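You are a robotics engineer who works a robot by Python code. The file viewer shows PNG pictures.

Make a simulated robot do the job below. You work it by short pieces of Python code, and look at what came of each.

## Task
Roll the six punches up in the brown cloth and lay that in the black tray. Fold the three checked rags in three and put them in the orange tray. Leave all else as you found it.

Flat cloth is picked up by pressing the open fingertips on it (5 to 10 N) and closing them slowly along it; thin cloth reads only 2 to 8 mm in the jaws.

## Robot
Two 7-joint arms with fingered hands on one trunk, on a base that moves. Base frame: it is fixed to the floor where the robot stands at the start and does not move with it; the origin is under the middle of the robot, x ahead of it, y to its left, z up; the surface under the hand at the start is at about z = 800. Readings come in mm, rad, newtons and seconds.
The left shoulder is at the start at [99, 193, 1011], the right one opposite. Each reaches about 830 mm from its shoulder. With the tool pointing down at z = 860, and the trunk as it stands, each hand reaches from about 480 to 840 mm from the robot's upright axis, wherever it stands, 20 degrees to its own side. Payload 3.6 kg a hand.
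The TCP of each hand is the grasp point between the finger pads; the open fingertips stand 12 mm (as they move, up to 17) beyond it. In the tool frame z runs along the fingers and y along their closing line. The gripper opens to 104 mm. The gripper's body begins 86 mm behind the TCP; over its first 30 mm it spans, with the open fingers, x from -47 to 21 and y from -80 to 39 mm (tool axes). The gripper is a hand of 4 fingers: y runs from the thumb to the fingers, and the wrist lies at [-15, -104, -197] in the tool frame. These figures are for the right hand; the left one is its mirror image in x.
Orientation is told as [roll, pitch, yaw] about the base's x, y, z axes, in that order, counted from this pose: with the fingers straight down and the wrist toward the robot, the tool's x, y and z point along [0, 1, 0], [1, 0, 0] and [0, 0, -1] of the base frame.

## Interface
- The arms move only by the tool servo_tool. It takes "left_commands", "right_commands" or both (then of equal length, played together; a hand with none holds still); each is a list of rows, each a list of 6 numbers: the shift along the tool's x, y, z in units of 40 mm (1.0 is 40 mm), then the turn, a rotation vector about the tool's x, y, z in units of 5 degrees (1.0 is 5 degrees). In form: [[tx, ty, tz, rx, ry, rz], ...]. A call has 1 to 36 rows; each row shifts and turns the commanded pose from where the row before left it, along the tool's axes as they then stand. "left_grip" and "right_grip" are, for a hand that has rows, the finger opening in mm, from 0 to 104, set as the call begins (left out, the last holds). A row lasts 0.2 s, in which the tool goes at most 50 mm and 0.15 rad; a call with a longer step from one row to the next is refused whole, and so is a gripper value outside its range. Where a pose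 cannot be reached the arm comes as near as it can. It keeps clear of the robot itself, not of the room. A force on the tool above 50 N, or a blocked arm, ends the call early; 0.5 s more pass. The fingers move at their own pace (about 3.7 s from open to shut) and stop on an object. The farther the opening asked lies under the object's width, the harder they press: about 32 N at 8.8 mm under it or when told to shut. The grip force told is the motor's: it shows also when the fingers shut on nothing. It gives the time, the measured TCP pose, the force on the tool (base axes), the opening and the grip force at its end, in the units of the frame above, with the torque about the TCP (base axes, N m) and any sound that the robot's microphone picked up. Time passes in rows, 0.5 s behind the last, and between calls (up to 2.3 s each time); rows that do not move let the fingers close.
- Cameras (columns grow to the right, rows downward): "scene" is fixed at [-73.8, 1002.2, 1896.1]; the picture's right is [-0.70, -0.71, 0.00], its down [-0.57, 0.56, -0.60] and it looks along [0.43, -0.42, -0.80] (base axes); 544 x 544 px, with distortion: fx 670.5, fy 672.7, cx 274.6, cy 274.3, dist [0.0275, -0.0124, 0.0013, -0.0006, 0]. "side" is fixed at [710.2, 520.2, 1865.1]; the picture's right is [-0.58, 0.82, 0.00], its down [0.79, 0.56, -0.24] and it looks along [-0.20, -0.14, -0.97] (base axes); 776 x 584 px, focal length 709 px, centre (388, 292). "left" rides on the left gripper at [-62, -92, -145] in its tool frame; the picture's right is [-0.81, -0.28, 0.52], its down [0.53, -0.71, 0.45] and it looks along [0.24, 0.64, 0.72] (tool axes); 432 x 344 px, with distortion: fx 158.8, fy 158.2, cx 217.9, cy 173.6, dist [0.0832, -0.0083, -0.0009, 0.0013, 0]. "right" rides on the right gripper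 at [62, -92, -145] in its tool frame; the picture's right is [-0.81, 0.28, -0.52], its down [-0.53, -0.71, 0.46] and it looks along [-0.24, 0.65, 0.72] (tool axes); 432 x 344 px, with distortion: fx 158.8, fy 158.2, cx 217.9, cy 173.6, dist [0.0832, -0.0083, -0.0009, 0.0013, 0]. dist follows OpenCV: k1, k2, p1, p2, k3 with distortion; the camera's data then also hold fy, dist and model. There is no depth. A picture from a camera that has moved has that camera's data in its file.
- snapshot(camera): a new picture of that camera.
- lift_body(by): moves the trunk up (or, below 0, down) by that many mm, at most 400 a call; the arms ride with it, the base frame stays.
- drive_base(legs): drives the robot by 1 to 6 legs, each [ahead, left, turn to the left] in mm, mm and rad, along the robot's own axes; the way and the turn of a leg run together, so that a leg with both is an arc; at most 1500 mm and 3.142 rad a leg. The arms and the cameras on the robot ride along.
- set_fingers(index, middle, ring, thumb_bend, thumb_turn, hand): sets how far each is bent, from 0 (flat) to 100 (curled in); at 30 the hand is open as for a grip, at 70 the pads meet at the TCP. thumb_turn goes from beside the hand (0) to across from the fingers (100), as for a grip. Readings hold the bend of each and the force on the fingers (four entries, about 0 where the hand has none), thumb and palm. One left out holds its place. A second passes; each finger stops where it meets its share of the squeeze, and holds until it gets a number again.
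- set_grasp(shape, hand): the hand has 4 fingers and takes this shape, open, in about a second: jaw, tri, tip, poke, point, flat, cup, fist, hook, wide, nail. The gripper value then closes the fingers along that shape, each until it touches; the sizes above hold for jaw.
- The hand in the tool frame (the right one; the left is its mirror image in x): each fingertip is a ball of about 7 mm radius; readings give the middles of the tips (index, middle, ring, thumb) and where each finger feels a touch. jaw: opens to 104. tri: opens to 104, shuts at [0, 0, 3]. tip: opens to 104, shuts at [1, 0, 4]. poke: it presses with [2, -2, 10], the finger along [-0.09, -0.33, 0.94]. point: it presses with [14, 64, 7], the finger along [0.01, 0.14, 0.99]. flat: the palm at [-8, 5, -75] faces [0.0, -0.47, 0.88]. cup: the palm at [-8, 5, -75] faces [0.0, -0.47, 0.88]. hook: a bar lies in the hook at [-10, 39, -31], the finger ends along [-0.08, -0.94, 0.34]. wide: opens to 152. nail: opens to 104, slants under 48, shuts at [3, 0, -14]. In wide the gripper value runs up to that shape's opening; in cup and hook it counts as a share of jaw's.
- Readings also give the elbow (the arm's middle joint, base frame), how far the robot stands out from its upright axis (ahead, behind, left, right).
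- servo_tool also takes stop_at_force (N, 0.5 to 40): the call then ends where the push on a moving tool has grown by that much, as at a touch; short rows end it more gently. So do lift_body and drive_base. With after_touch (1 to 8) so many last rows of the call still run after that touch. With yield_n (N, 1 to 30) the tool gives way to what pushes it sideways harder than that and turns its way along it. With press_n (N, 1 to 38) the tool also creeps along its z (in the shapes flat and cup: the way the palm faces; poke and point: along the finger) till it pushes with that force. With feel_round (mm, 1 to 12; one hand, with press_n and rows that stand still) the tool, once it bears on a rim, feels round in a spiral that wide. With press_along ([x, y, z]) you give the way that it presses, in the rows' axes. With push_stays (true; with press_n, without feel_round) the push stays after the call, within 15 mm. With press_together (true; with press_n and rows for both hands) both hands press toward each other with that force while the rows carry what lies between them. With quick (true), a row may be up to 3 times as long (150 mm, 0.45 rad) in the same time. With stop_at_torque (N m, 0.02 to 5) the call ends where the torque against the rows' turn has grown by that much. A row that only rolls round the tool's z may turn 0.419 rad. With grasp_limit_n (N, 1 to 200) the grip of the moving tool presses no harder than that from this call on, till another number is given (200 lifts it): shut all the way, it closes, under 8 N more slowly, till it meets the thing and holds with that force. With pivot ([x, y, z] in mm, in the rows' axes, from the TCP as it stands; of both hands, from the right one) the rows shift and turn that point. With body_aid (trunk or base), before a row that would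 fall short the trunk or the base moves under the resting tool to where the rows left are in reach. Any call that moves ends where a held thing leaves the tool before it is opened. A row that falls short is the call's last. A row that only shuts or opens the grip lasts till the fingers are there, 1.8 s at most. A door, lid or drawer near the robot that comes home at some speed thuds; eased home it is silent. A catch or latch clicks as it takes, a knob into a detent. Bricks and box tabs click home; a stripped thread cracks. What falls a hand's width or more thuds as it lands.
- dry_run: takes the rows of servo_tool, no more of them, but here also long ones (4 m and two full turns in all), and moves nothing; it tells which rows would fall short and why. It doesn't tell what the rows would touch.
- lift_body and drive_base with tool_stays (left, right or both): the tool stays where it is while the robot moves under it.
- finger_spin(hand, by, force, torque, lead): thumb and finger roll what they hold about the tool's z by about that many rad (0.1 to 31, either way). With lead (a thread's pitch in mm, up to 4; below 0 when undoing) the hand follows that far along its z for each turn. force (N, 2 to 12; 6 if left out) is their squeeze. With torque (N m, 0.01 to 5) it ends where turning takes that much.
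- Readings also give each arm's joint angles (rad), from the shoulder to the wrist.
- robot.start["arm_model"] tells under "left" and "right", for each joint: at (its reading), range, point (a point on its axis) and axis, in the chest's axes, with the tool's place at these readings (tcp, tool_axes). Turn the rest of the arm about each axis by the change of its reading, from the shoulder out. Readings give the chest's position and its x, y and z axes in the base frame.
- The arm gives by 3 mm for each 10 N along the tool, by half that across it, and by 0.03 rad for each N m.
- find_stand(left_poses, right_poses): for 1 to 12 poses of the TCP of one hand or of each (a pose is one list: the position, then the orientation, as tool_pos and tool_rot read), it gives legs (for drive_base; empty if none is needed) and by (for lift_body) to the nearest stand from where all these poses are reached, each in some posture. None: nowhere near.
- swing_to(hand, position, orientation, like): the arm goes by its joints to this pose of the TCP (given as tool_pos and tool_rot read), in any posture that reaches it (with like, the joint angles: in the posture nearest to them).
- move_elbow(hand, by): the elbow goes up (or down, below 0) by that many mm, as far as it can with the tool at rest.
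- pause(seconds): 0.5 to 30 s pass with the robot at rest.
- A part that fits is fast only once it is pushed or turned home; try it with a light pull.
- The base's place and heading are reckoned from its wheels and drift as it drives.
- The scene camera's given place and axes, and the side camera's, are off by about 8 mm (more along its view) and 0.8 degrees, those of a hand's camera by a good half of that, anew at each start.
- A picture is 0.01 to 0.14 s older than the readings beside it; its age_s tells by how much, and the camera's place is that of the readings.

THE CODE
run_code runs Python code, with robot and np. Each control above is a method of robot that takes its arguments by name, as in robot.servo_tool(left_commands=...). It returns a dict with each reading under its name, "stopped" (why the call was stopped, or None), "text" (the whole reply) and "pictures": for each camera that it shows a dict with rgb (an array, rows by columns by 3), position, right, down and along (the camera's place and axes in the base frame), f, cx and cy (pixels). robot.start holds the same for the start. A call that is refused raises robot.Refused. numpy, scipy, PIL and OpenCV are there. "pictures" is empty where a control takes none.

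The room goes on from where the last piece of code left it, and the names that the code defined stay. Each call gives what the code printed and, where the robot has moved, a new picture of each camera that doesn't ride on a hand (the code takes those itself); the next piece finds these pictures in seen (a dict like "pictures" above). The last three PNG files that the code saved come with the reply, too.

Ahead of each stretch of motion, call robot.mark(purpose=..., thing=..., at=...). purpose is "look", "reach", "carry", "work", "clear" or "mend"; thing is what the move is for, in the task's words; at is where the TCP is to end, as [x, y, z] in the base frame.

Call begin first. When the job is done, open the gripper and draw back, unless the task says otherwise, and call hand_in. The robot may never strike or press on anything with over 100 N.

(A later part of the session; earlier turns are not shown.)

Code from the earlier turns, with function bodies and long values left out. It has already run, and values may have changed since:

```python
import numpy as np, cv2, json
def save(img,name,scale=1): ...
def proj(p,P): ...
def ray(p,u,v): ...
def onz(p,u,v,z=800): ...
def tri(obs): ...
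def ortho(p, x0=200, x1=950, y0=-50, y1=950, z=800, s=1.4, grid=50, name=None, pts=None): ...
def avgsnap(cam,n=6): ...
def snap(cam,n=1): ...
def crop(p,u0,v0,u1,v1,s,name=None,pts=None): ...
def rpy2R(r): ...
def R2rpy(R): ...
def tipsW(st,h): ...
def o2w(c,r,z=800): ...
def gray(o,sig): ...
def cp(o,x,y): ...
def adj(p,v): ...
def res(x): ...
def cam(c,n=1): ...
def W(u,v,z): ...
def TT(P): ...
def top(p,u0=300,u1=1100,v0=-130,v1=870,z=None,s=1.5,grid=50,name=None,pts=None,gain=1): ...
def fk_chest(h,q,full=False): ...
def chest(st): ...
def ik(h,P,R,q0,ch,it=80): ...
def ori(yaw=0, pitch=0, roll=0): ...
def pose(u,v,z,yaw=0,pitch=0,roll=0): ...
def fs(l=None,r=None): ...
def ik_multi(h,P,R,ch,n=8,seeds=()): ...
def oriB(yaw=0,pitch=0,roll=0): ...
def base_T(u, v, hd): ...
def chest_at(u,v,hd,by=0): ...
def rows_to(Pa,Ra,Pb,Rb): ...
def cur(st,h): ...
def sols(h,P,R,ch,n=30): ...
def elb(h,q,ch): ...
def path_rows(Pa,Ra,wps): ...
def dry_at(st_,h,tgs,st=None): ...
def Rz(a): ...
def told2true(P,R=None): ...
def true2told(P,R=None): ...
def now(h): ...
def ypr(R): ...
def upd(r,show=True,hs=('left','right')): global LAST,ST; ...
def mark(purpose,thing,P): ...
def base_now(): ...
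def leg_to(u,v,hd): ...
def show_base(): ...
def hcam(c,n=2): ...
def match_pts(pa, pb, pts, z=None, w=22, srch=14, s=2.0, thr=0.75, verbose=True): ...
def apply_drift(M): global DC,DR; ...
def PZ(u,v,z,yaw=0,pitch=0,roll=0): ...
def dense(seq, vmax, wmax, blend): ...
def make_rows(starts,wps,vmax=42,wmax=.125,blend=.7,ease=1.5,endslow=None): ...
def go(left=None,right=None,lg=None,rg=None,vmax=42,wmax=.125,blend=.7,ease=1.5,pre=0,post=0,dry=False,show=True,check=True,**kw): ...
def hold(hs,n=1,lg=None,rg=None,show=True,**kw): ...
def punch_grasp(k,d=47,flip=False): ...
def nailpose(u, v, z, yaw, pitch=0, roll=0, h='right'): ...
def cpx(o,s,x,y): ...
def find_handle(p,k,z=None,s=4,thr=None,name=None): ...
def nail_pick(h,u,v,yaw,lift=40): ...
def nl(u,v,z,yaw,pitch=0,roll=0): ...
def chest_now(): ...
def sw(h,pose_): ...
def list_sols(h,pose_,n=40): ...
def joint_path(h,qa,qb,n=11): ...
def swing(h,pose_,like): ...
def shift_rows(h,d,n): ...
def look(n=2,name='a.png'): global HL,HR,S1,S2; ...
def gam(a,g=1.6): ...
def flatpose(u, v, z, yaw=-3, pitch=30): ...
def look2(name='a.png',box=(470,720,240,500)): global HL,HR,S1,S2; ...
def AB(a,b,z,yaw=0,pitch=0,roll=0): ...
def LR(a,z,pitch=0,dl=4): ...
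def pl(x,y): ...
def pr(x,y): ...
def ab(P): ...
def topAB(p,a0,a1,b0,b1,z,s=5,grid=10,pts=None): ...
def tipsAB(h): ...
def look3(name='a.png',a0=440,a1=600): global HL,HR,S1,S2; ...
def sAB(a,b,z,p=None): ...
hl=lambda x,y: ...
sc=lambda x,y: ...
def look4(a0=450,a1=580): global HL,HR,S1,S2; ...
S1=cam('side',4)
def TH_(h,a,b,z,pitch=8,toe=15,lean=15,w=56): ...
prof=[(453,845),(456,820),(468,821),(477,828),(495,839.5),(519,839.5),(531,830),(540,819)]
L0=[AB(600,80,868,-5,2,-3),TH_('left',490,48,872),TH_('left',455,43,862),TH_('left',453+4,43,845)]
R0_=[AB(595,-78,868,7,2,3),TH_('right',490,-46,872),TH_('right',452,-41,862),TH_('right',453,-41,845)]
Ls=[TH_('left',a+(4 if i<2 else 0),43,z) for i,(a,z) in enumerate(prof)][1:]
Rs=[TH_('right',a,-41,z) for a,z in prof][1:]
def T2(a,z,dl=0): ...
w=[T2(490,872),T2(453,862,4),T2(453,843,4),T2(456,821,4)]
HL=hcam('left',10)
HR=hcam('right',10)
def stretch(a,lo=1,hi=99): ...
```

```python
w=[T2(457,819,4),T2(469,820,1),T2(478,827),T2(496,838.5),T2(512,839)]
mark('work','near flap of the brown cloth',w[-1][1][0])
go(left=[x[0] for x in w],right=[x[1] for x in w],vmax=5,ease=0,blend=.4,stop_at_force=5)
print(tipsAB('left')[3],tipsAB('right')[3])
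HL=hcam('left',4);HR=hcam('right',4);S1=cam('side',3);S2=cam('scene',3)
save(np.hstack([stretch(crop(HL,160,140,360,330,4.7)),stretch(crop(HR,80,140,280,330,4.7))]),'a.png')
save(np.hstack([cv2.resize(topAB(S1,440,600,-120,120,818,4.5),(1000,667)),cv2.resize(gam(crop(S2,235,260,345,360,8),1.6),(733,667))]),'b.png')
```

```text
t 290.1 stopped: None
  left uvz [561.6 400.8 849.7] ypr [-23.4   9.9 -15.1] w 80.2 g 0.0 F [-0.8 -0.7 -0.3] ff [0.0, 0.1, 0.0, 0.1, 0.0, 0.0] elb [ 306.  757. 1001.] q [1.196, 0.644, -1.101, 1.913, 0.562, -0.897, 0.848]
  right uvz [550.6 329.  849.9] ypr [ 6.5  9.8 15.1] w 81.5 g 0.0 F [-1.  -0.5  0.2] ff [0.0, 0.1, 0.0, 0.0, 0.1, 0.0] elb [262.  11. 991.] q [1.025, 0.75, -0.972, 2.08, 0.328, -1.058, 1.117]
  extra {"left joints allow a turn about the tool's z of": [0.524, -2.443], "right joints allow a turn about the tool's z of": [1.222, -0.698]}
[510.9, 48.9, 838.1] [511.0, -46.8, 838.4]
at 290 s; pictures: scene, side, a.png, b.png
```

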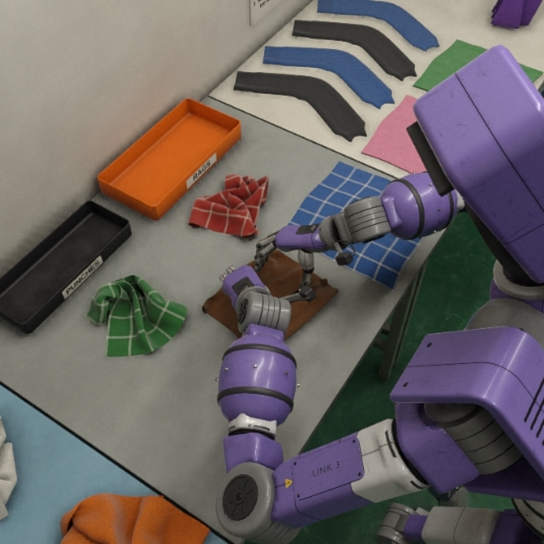

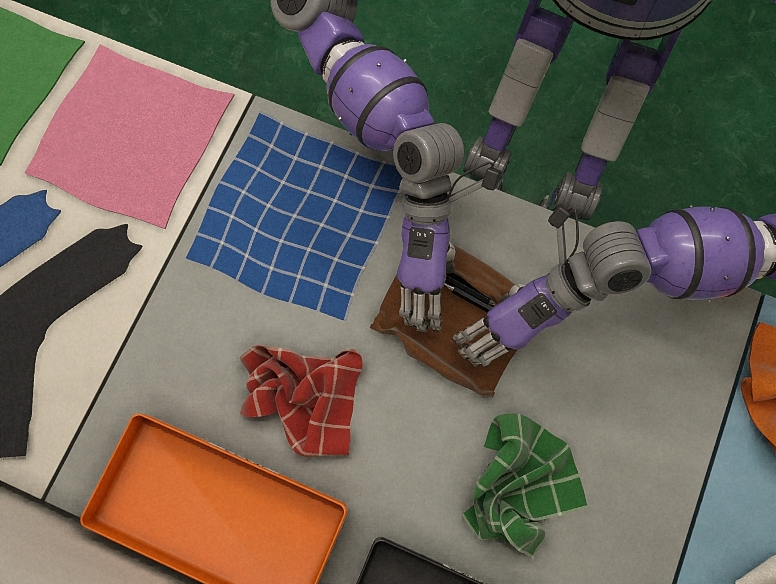

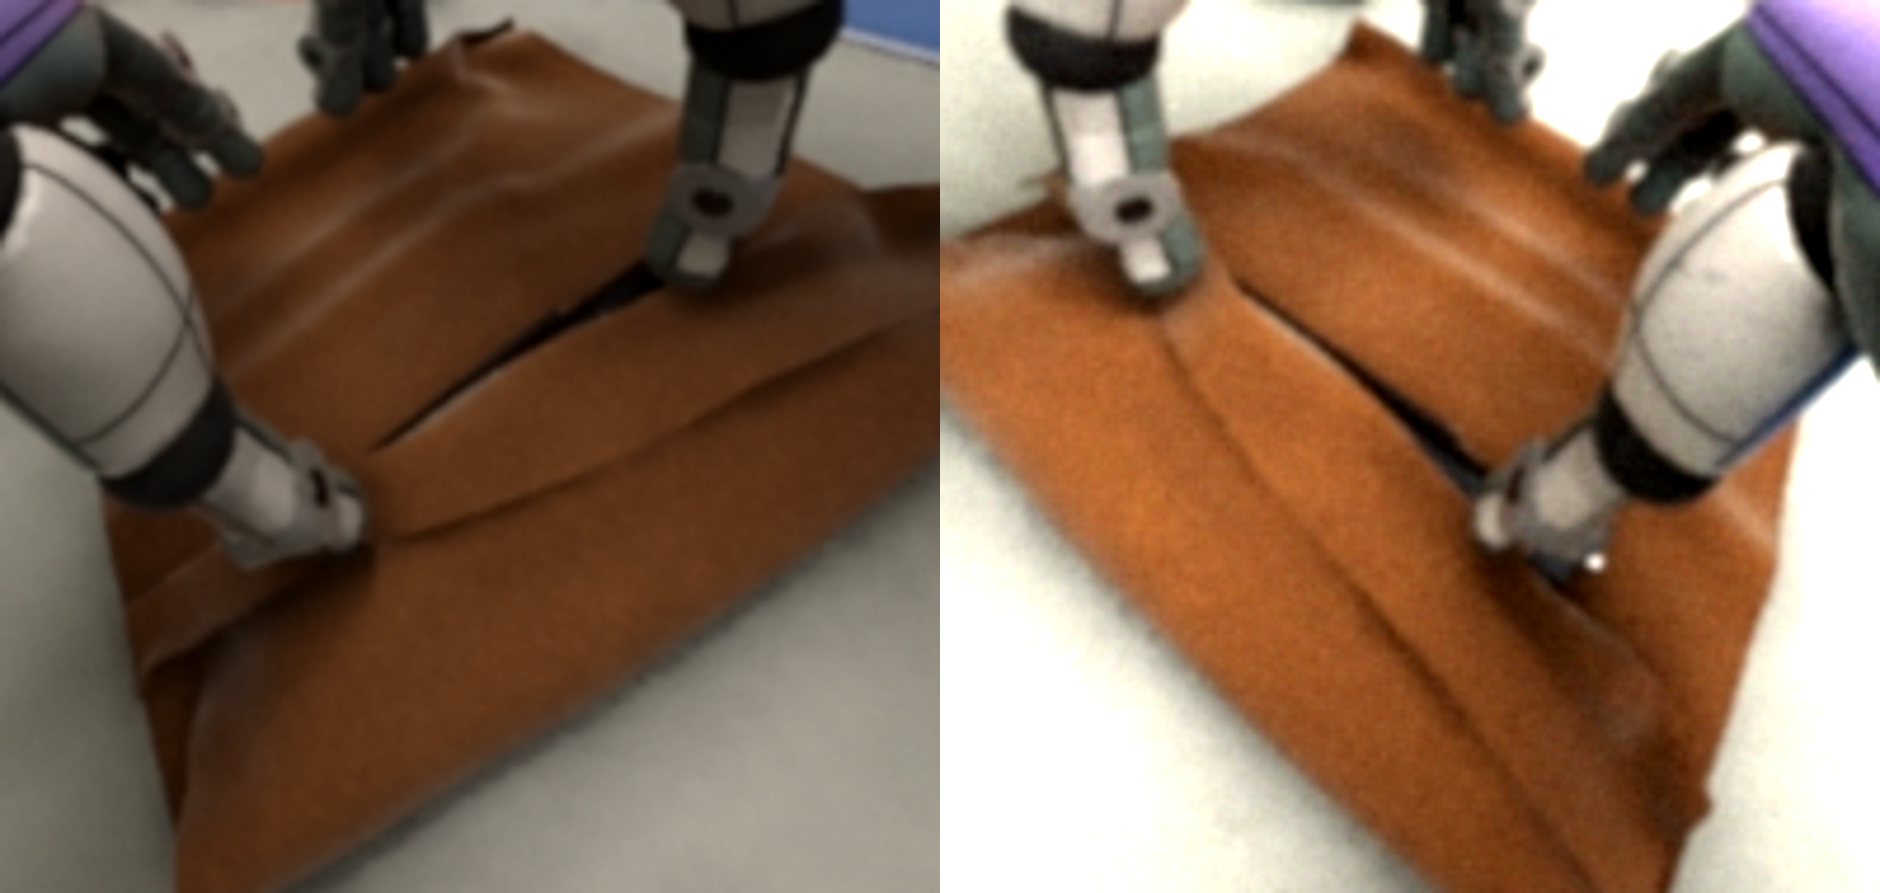

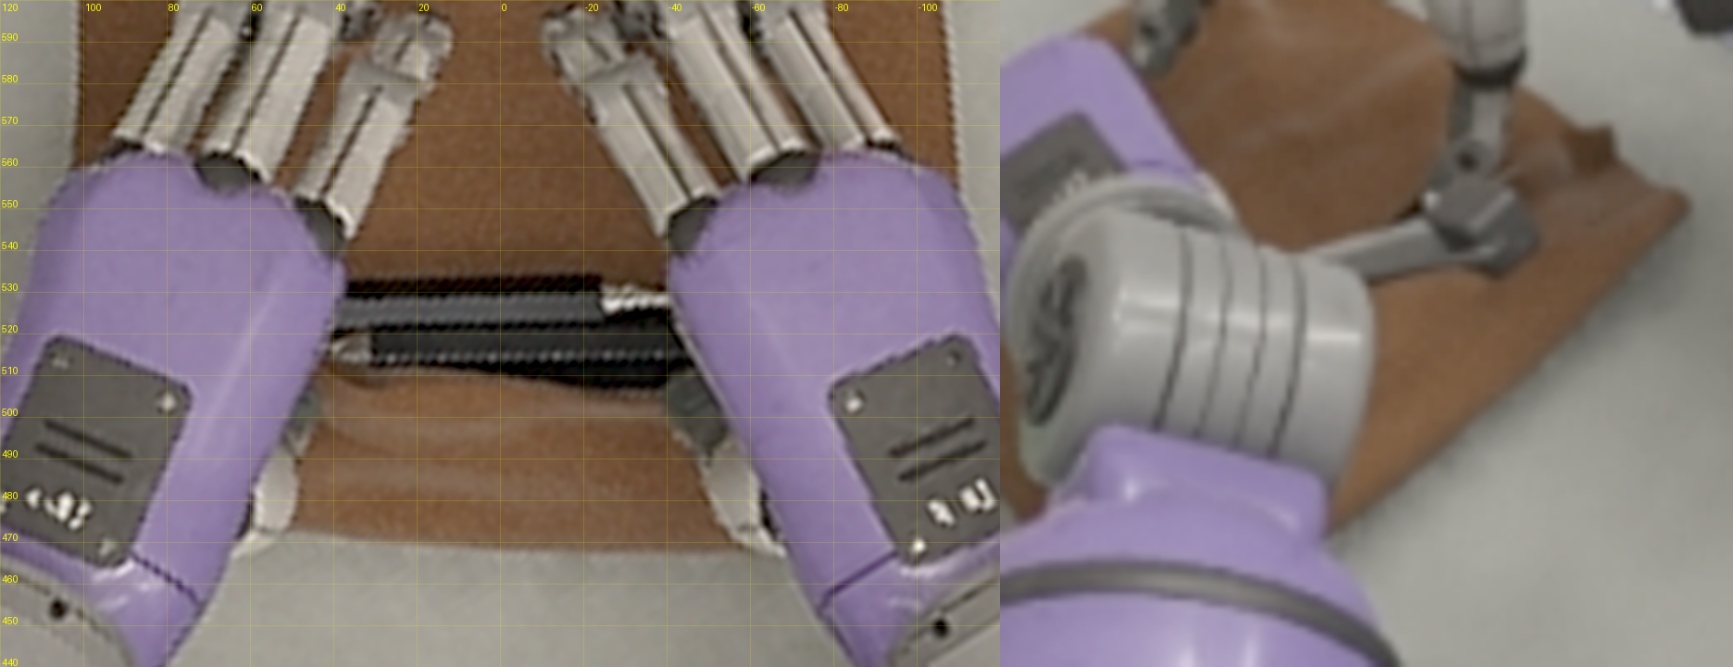

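```python
def curve3d(pa,ptsa,pb,ptsb,zs=np.arange(802,860,.25)):
    # for points of a curve in picture a, find the height at which they fall on the polyline in picture b
    pb_=np.array(ptsb,float);t=np.linspace(0,len(pb_)-1,400);poly=np.c_[np.interp(t,range(len(pb_)),pb_[:,0]),np.interp(t,range(len(pb_)),pb_[:,1])]
    out=[]
    for x,y in ptsa:
        Xs=np.array([onz(pa,x,y,z) for z in zs]);uv=proj(pb,Xs)
        dd=np.linalg.norm(uv[:,None]-poly[None],axis=2).min(1);i=dd.argmin();out.append((Xs[i],dd[i]))
    return out
la=[cpx((160,140),4.7,*p) for p in [(400,538),(500,505),(600,468),(700,422),(800,368),(900,322)]]
rb=[cpx((80,140),4.7,p[0]-940,p[1]) for p in [(1160,320),(1200,400),(1260,485),(1340,572),(1420,665),(1470,725),(1540,815),(1590,880)]]
for X,e in curve3d(HL,la,HR,rb): print(ab(X),round(e,2))
print('fold')
la=[cpx((160,140),4.7,*p) for p in [(400,440),(500,375),(600,315),(650,292)]]
for x,y in la: print([ab(onz(HL,x,y,z)).tolist() for z in (828,833,838)])
```

```text
[500.3  41.8 829.5] 0.2
[491.3  22.6 836. ] 0.08
[485.7   3.6 837. ] 0.02
[482.8 -17.8 834. ] 0.04
[478.6 -36.5 839.2] 0.03
[476.6 -59.2 834.2] 0.04
fold
[[517.3, 29.7, 828.0], [514.7, 30.2, 833.0], [512.1, 30.7, 838.0]]
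[[515.8, 2.5, 828.0], [513.2, 3.8, 833.0], [510.7, 5.1, 838.0]]
[[513.5, -24.6, 828.0], [511.0, -22.5, 833.0], [508.6, -20.3, 838.0]]
[[511.2, -36.9, 828.0], [508.8, -34.3, 833.0], [506.3, -31.8, 838.0]]
at 290 s; pictures: none, as the robot has not moved
```

```python
def TR_(a,z,b=-42): return TH_('right',a,b,z,10,15,15,80)
mark('mend','near flap of the brown cloth',TR_(512,838)[0])
go(right=[TR_(510,850,-46),TR_(470,848),TR_(462,832),TR_(466,818)],vmax=12,ease=1,show=False)
go(right=[TR_(478,823.5),TR_(487,829.5),TR_(497,836),TR_(511,837.5)],vmax=5,ease=0,blend=.4,stop_at_force=5)
print(tipsAB('left')[3],tipsAB('right')[3])
def look5():
    global HL,HR,S1,S2
    HL=hcam('left',4);HR=hcam('right',4);S1=cam('side',3);S2=cam('scene',3)
    save(np.hstack([gam(crop(HL,160,140,360,330,4.7),1.7),gam(crop(HR,80,140,280,330,4.7),1.7)]),'a.png')
    save(np.hstack([cv2.resize(topAB(S1,440,600,-120,120,818,4.5),(1000,667)),cv2.resize(gam(crop(S2,235,260,345,360,8),1.6),(733,667))]),'b.png')
look5()
```

```text
t 294.8 stopped: None
  right uvz [549.9 333.3 848.9] ypr [ 6.4 10.  15.1] w 81.5 g 0.1 F [-1.3 -0.4  0.4] ff [0.0, 0.0, 0.0, 0.1, 0.0, 0.0] elb [262.  14. 989.] q [1.018, 0.738, -0.974, 2.077, 0.311, -1.061, 1.122]
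  extra {"right joints allow a turn about the tool's z of": [1.222, -0.698]}
[510.8, 49.0, 837.9] [509.8, -42.5, 837.2]
at 295 s; pictures: scene, side, a.png, b.png
```

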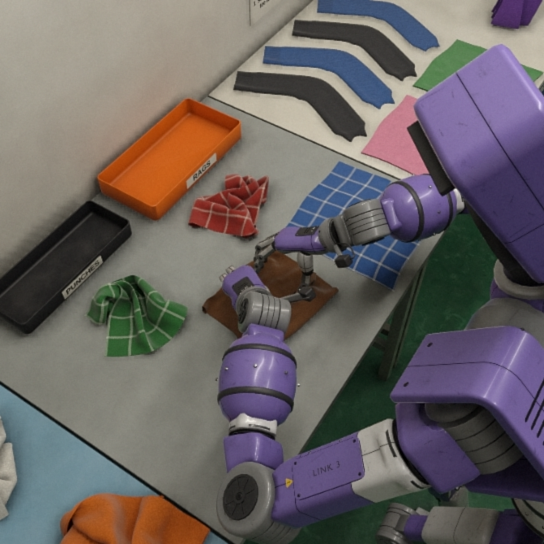

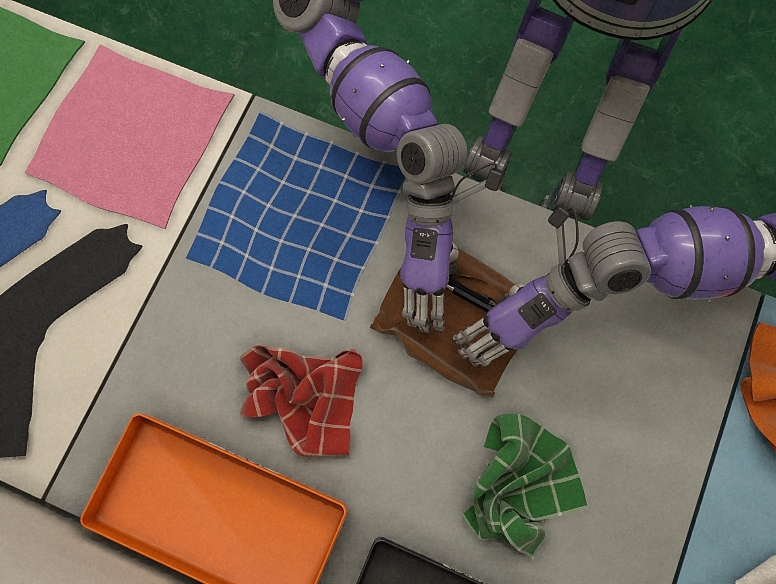

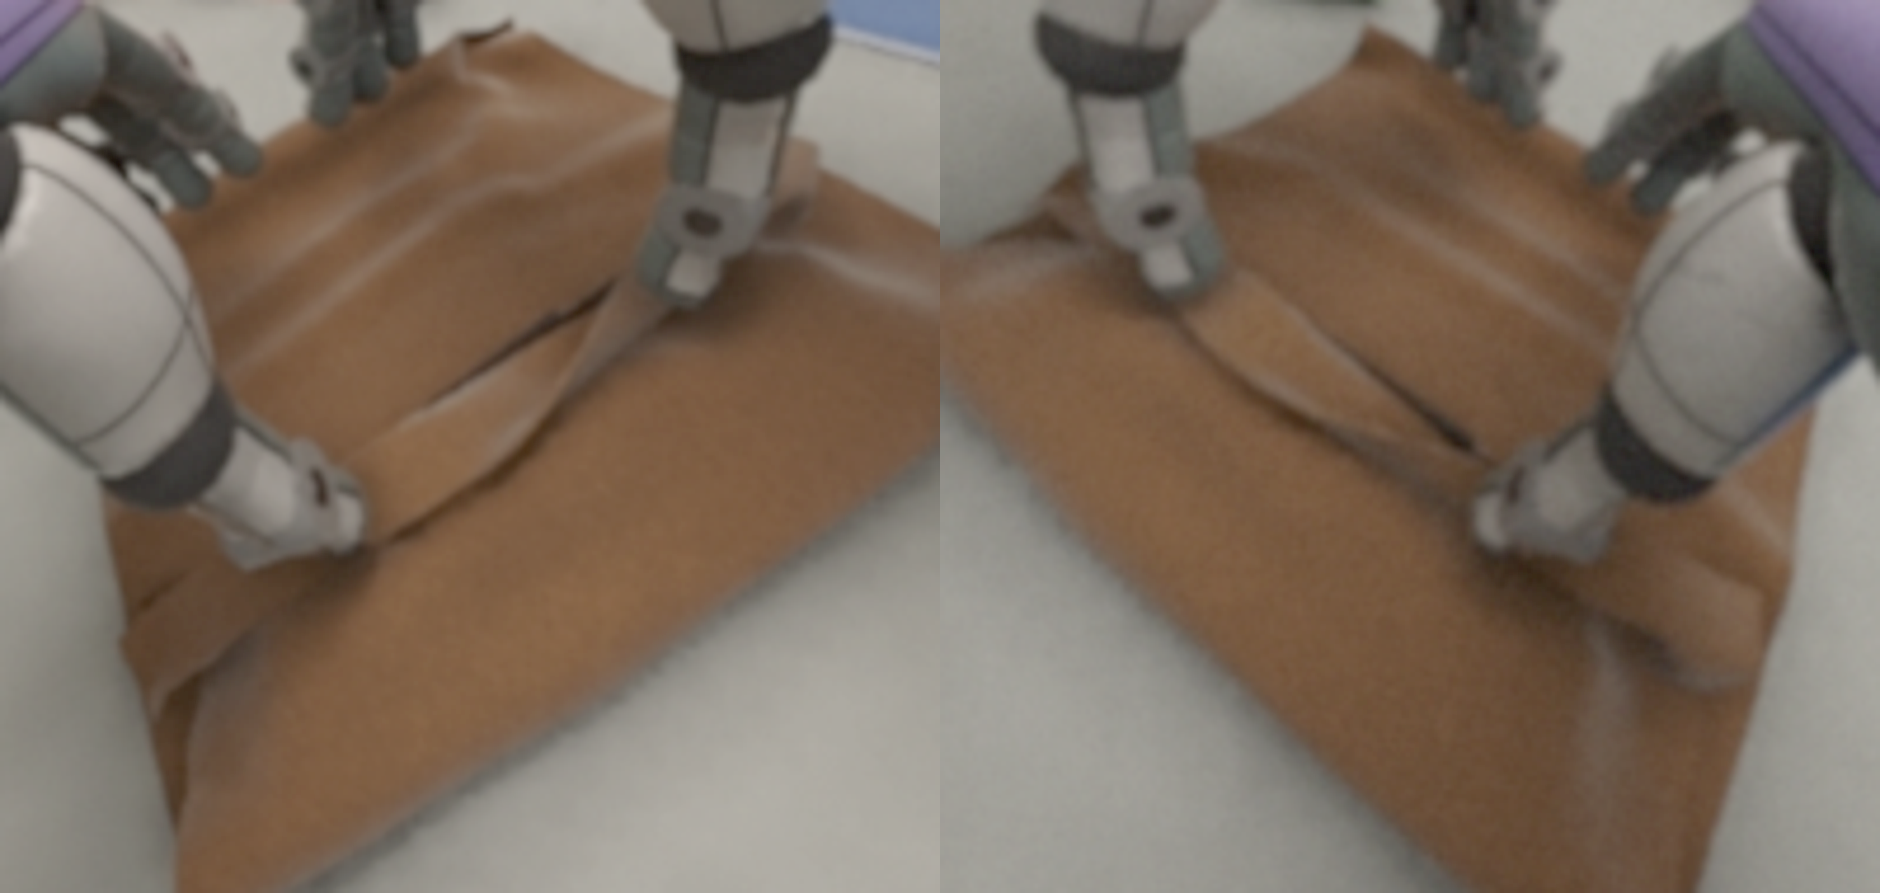

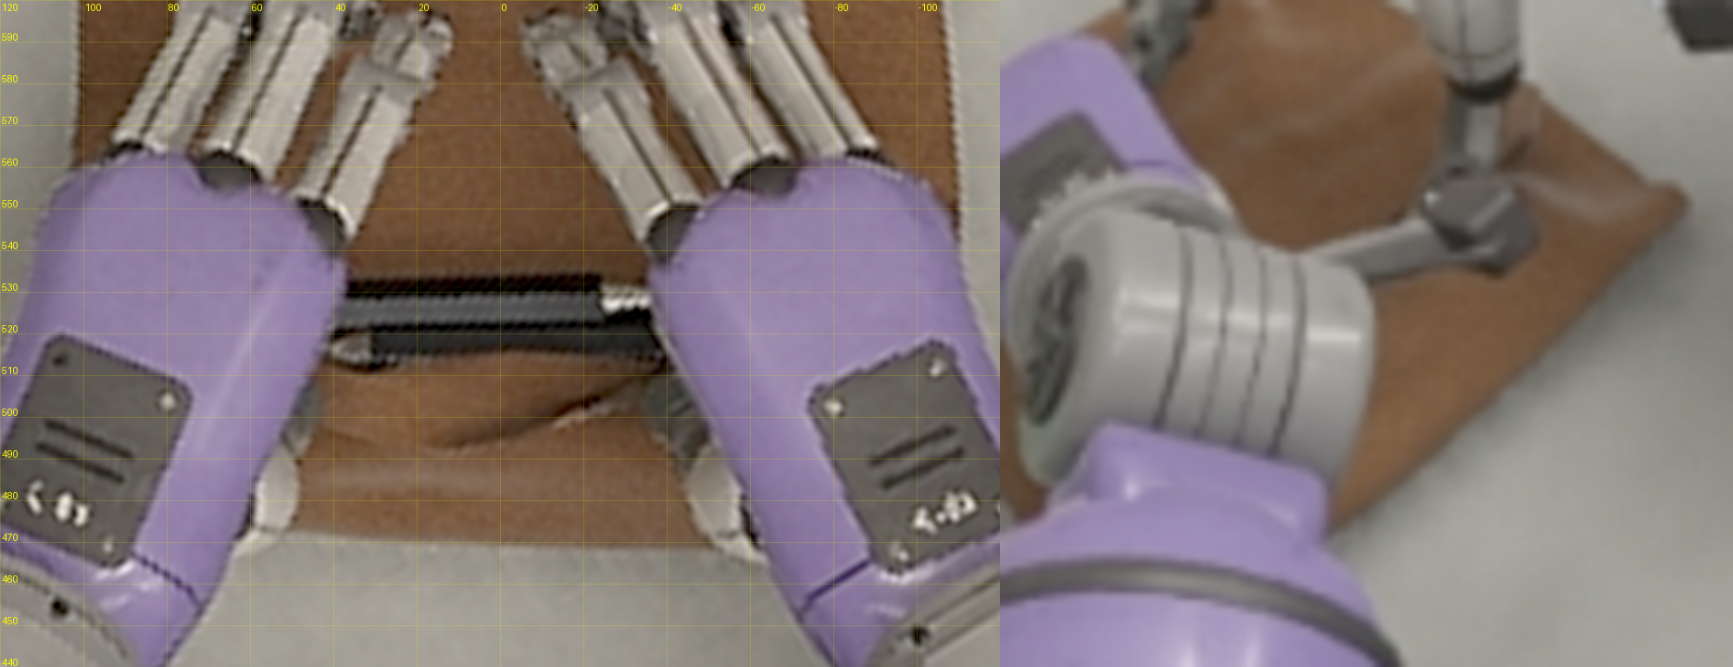

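```python
def TL_(a,z,b=45): return TH_('left',a,b,z,10,15,15,80)
mark('work','near flap of the brown cloth',TR_(538,822,-36)[0])
go(left=[TL_(509,849,49),TL_(478,848,47),TL_(472,834,45),TL_(476,824,44)],right=[TR_(519,837.5,-40),TR_(527,834,-38),TR_(533,829,-37),TR_(538,823,-36)],vmax=9,ease=0,blend=.4,show=False)
go(left=[TL_(487,830.5,44),TL_(497,837,43),TL_(515,837,42)],vmax=5,ease=0,blend=.4,stop_at_force=5)
print(tipsAB('left')[3],tipsAB('right')[3])
look5()
```

```text
t 299.6 stopped: None
  left uvz [563.9 394.6 848.3] ypr [-23.5  10.2 -14.7] w 80.2 g 0.0 F [-1.  -0.7 -0.6] ff [0.1, 0.0, 0.0, 0.0, 0.0, 0.0] elb [309. 751. 999.] q [1.196, 0.623, -1.108, 1.897, 0.541, -0.901, 0.852]
  extra {"left joints allow a turn about the tool's z of": [0.524, -2.443]}
[514.2, 43.2, 836.4] [537.4, -36.5, 822.4]
at 300 s; pictures: scene, side, a.png, b.png
```

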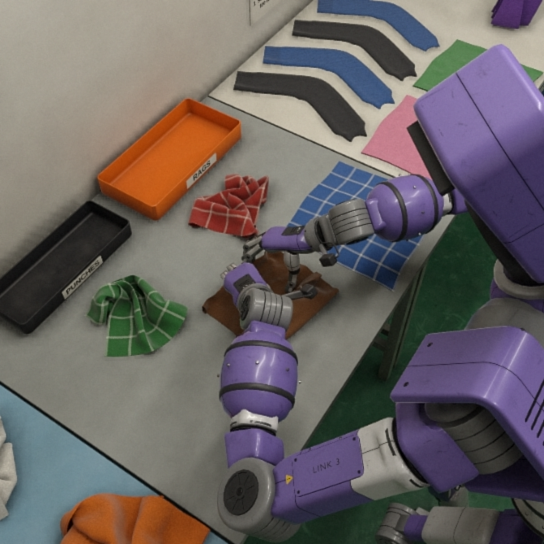

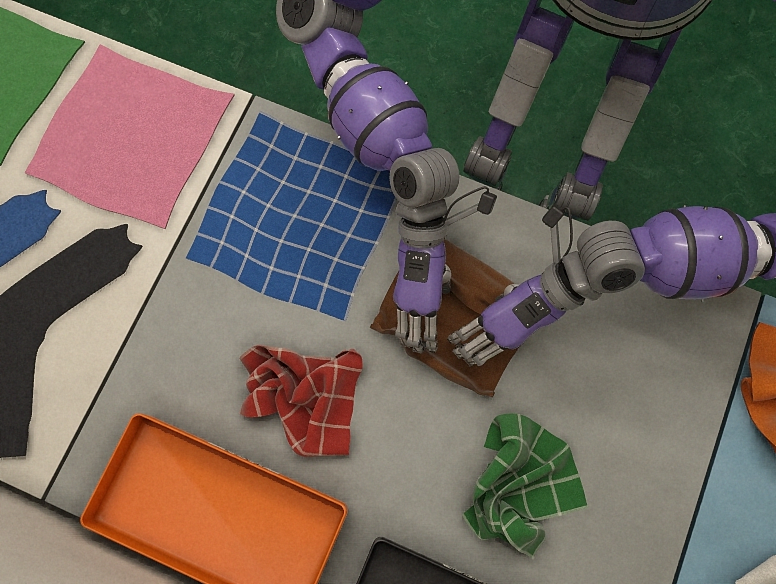

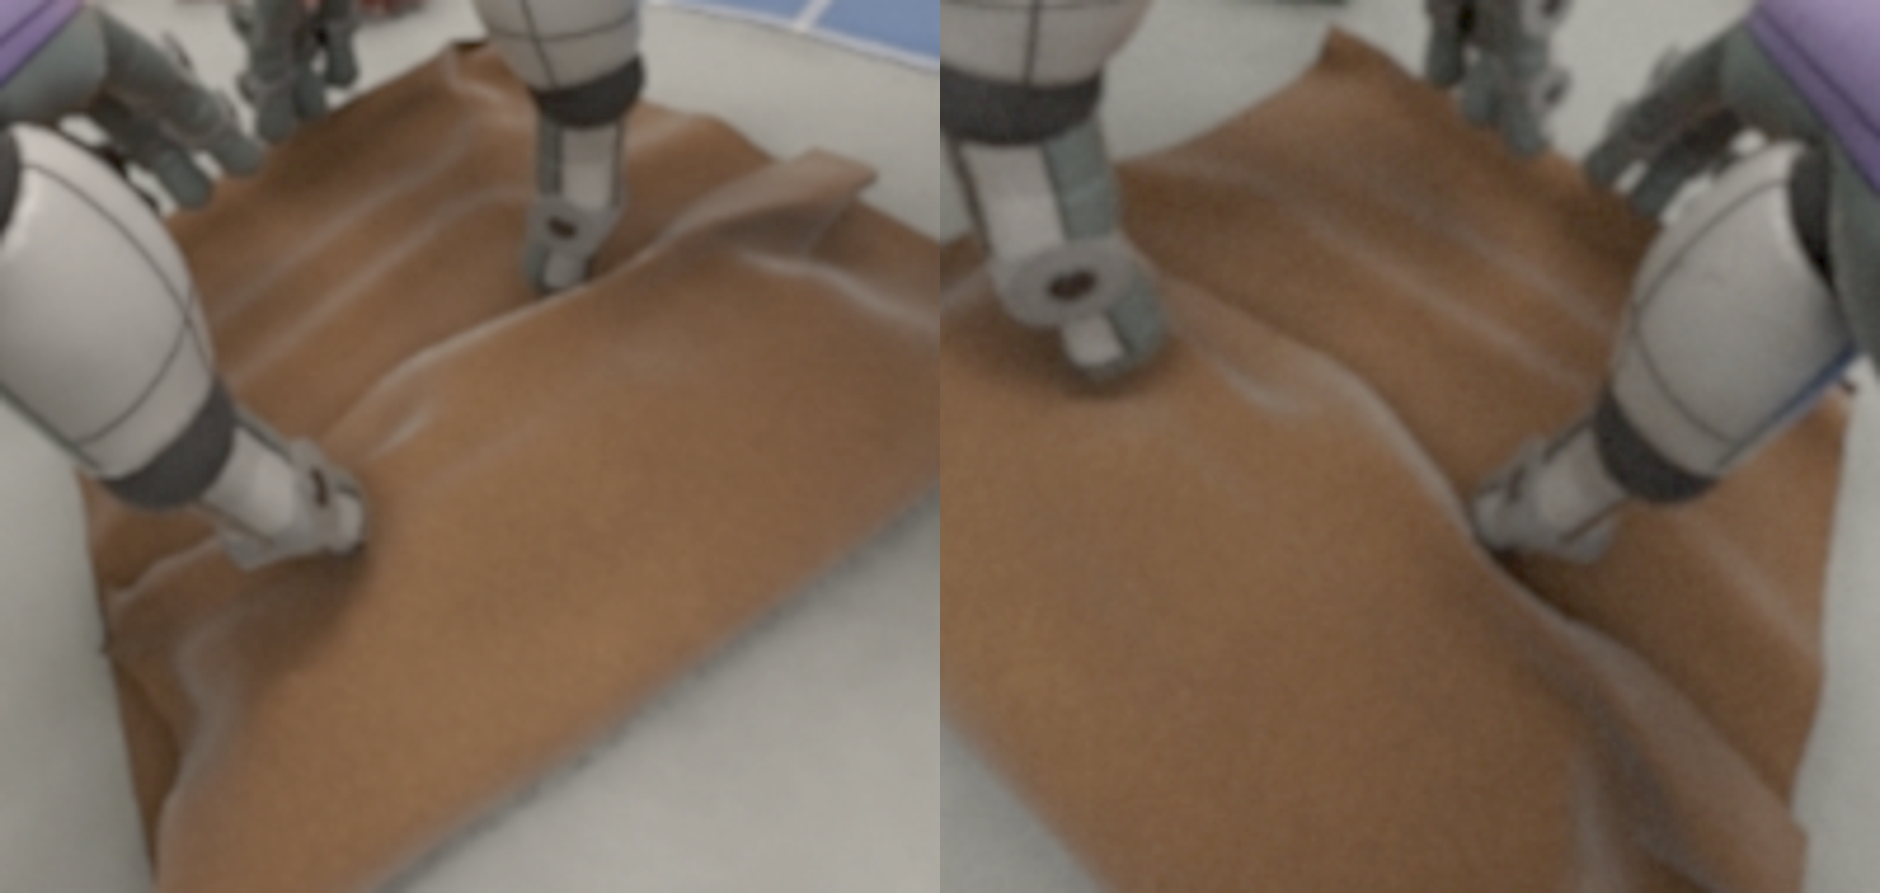

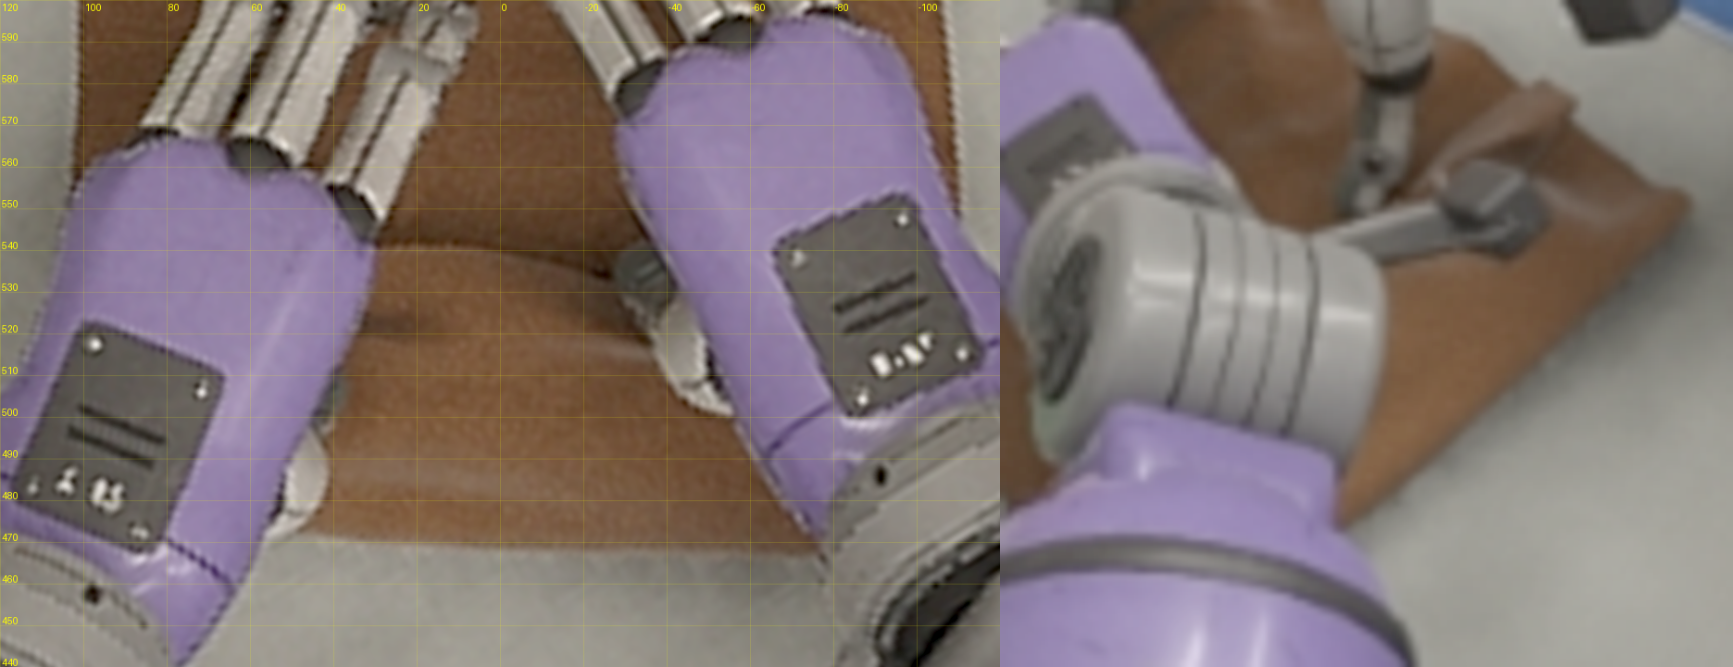

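```python
for j in robot.start['arm_model']['left']['joints'] if isinstance(robot.start['arm_model']['left'],dict) and 'joints' in robot.start['arm_model']['left'] else []: print(j['range'])
def TP(a,z,yaw=80,pitch=15,bl=84,br=-84,dl=3,roll=0): return AB(a+dl,bl,z,-yaw,pitch,-roll),AB(a-dl,br,z,yaw,pitch,roll)
for yaw,pitch in [(90,15),(80,15),(70,15),(80,25),(60,15)]:
    w=[TP(600,870,yaw*.6,pitch),TP(636,850,yaw,pitch),TP(636,818,yaw,pitch),TP(590,880,yaw,pitch),TP(525,915,yaw,pitch),TP(460,870,yaw,pitch),TP(440,820,yaw,pitch)]
    print(yaw,pitch);go(left=[x[0] for x in w],right=[x[1] for x in w],dry=True,vmax=30)
```

```text
90 15
23 rows ok
80 15
22 rows ok
70 15
20 rows ok
80 25
22 rows ok
60 15
19 rows ok
at 300 s; pictures: scene, side
```

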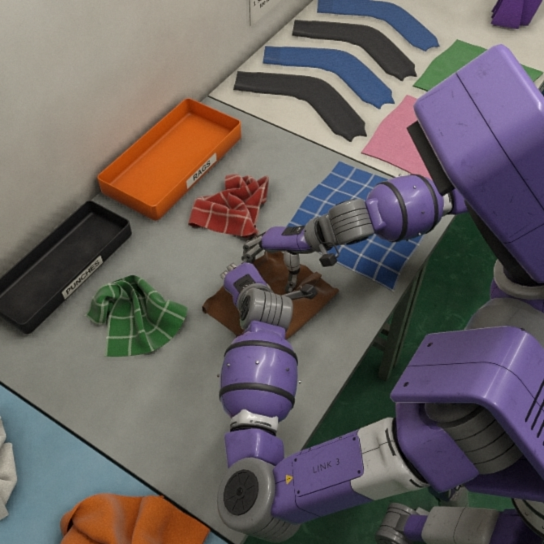

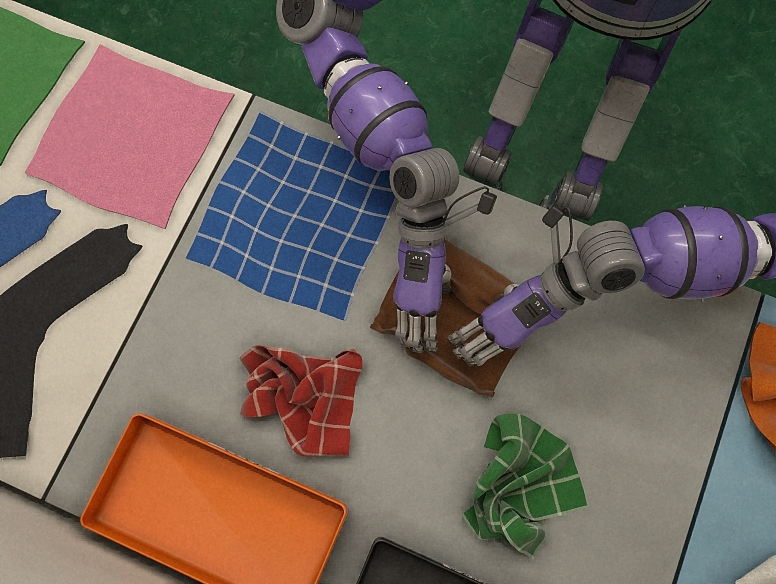

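```python
for yaw,pitch in [(90,0),(85,3),(80,3)]:
    w=[TP(600,870,yaw*.6,10),TP(633,850,yaw,pitch),TP(633,813,yaw,pitch),TP(590,880,yaw,8),TP(525,925,yaw,10),TP(460,870,yaw,10),TP(438,820,yaw,10)]
    print(yaw,pitch);go(left=[x[0] for x in w],right=[x[1] for x in w],dry=True,vmax=30)
mark('work','near flap of the brown cloth',TL_(541,819,42)[0])
go(left=[TL_(526,834,42),TL_(534,827,42),TL_(540,818,42)],vmax=6,ease=0,blend=.4,show=False)
tl,tr=AB(639,78,846,-85,2),AB(628,-84,846,85,2)
mark('reach','far end of the brown cloth',tr[0])
go(left=[TL_(552,824,44),AB(612,55,862,-35,8,-10),tl],right=[TR_(551,826,-38),AB(606,-56,862,35,8,10),tr],lg=27,rg=27,vmax=20)
HL=hcam('left',4);HR=hcam('right',4);S1=cam('side',4);S2=cam('scene',4)
save(gam(np.hstack([HL['rgb'],HR['rgb']]),1.5),'a.png',2.2)
save(topAB(S1,450,680,-120,120,815,4.5),'b.png')
save(gam(crop(S2,190,225,350,365,7),1.6),'c.png')
```

```text
90 0
24 rows ok
85 3
23 rows ok
80 3
22 rows ok
t 304.4 stopped: None
  left uvz [648.4 427.4 846.3] ypr [-93.    2.1   0. ] w 27.7 g 0.1 F [-0.7 -0.6 -0.1] ff [0.0, 0.0, 0.1, 0.0, 0.1, 0.1] elb [ 405.  650. 1076.] q [1.616, 0.278, -1.183, 0.824, 1.752, -1.232, -1.274]
  right uvz [614.  269.9 846.4] ypr [76.8  2.  -0.2] w 26.9 g 0.0 F [-0.5 -0.1  0.3] ff [0.1, 0.0, 0.0, 0.1, 0.0, 0.1] elb [ 345.   28. 1068.] q [1.497, 0.686, -1.171, 1.319, 1.702, -1.052, -0.941]
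  extra {"left joints allow a turn about the tool's z of": [0.175, -3.142], "right joints allow a turn about the tool's z of": [3.84, -1.047]}
at 304 s; pictures: scene, side, a.png, b.png, c.png
```

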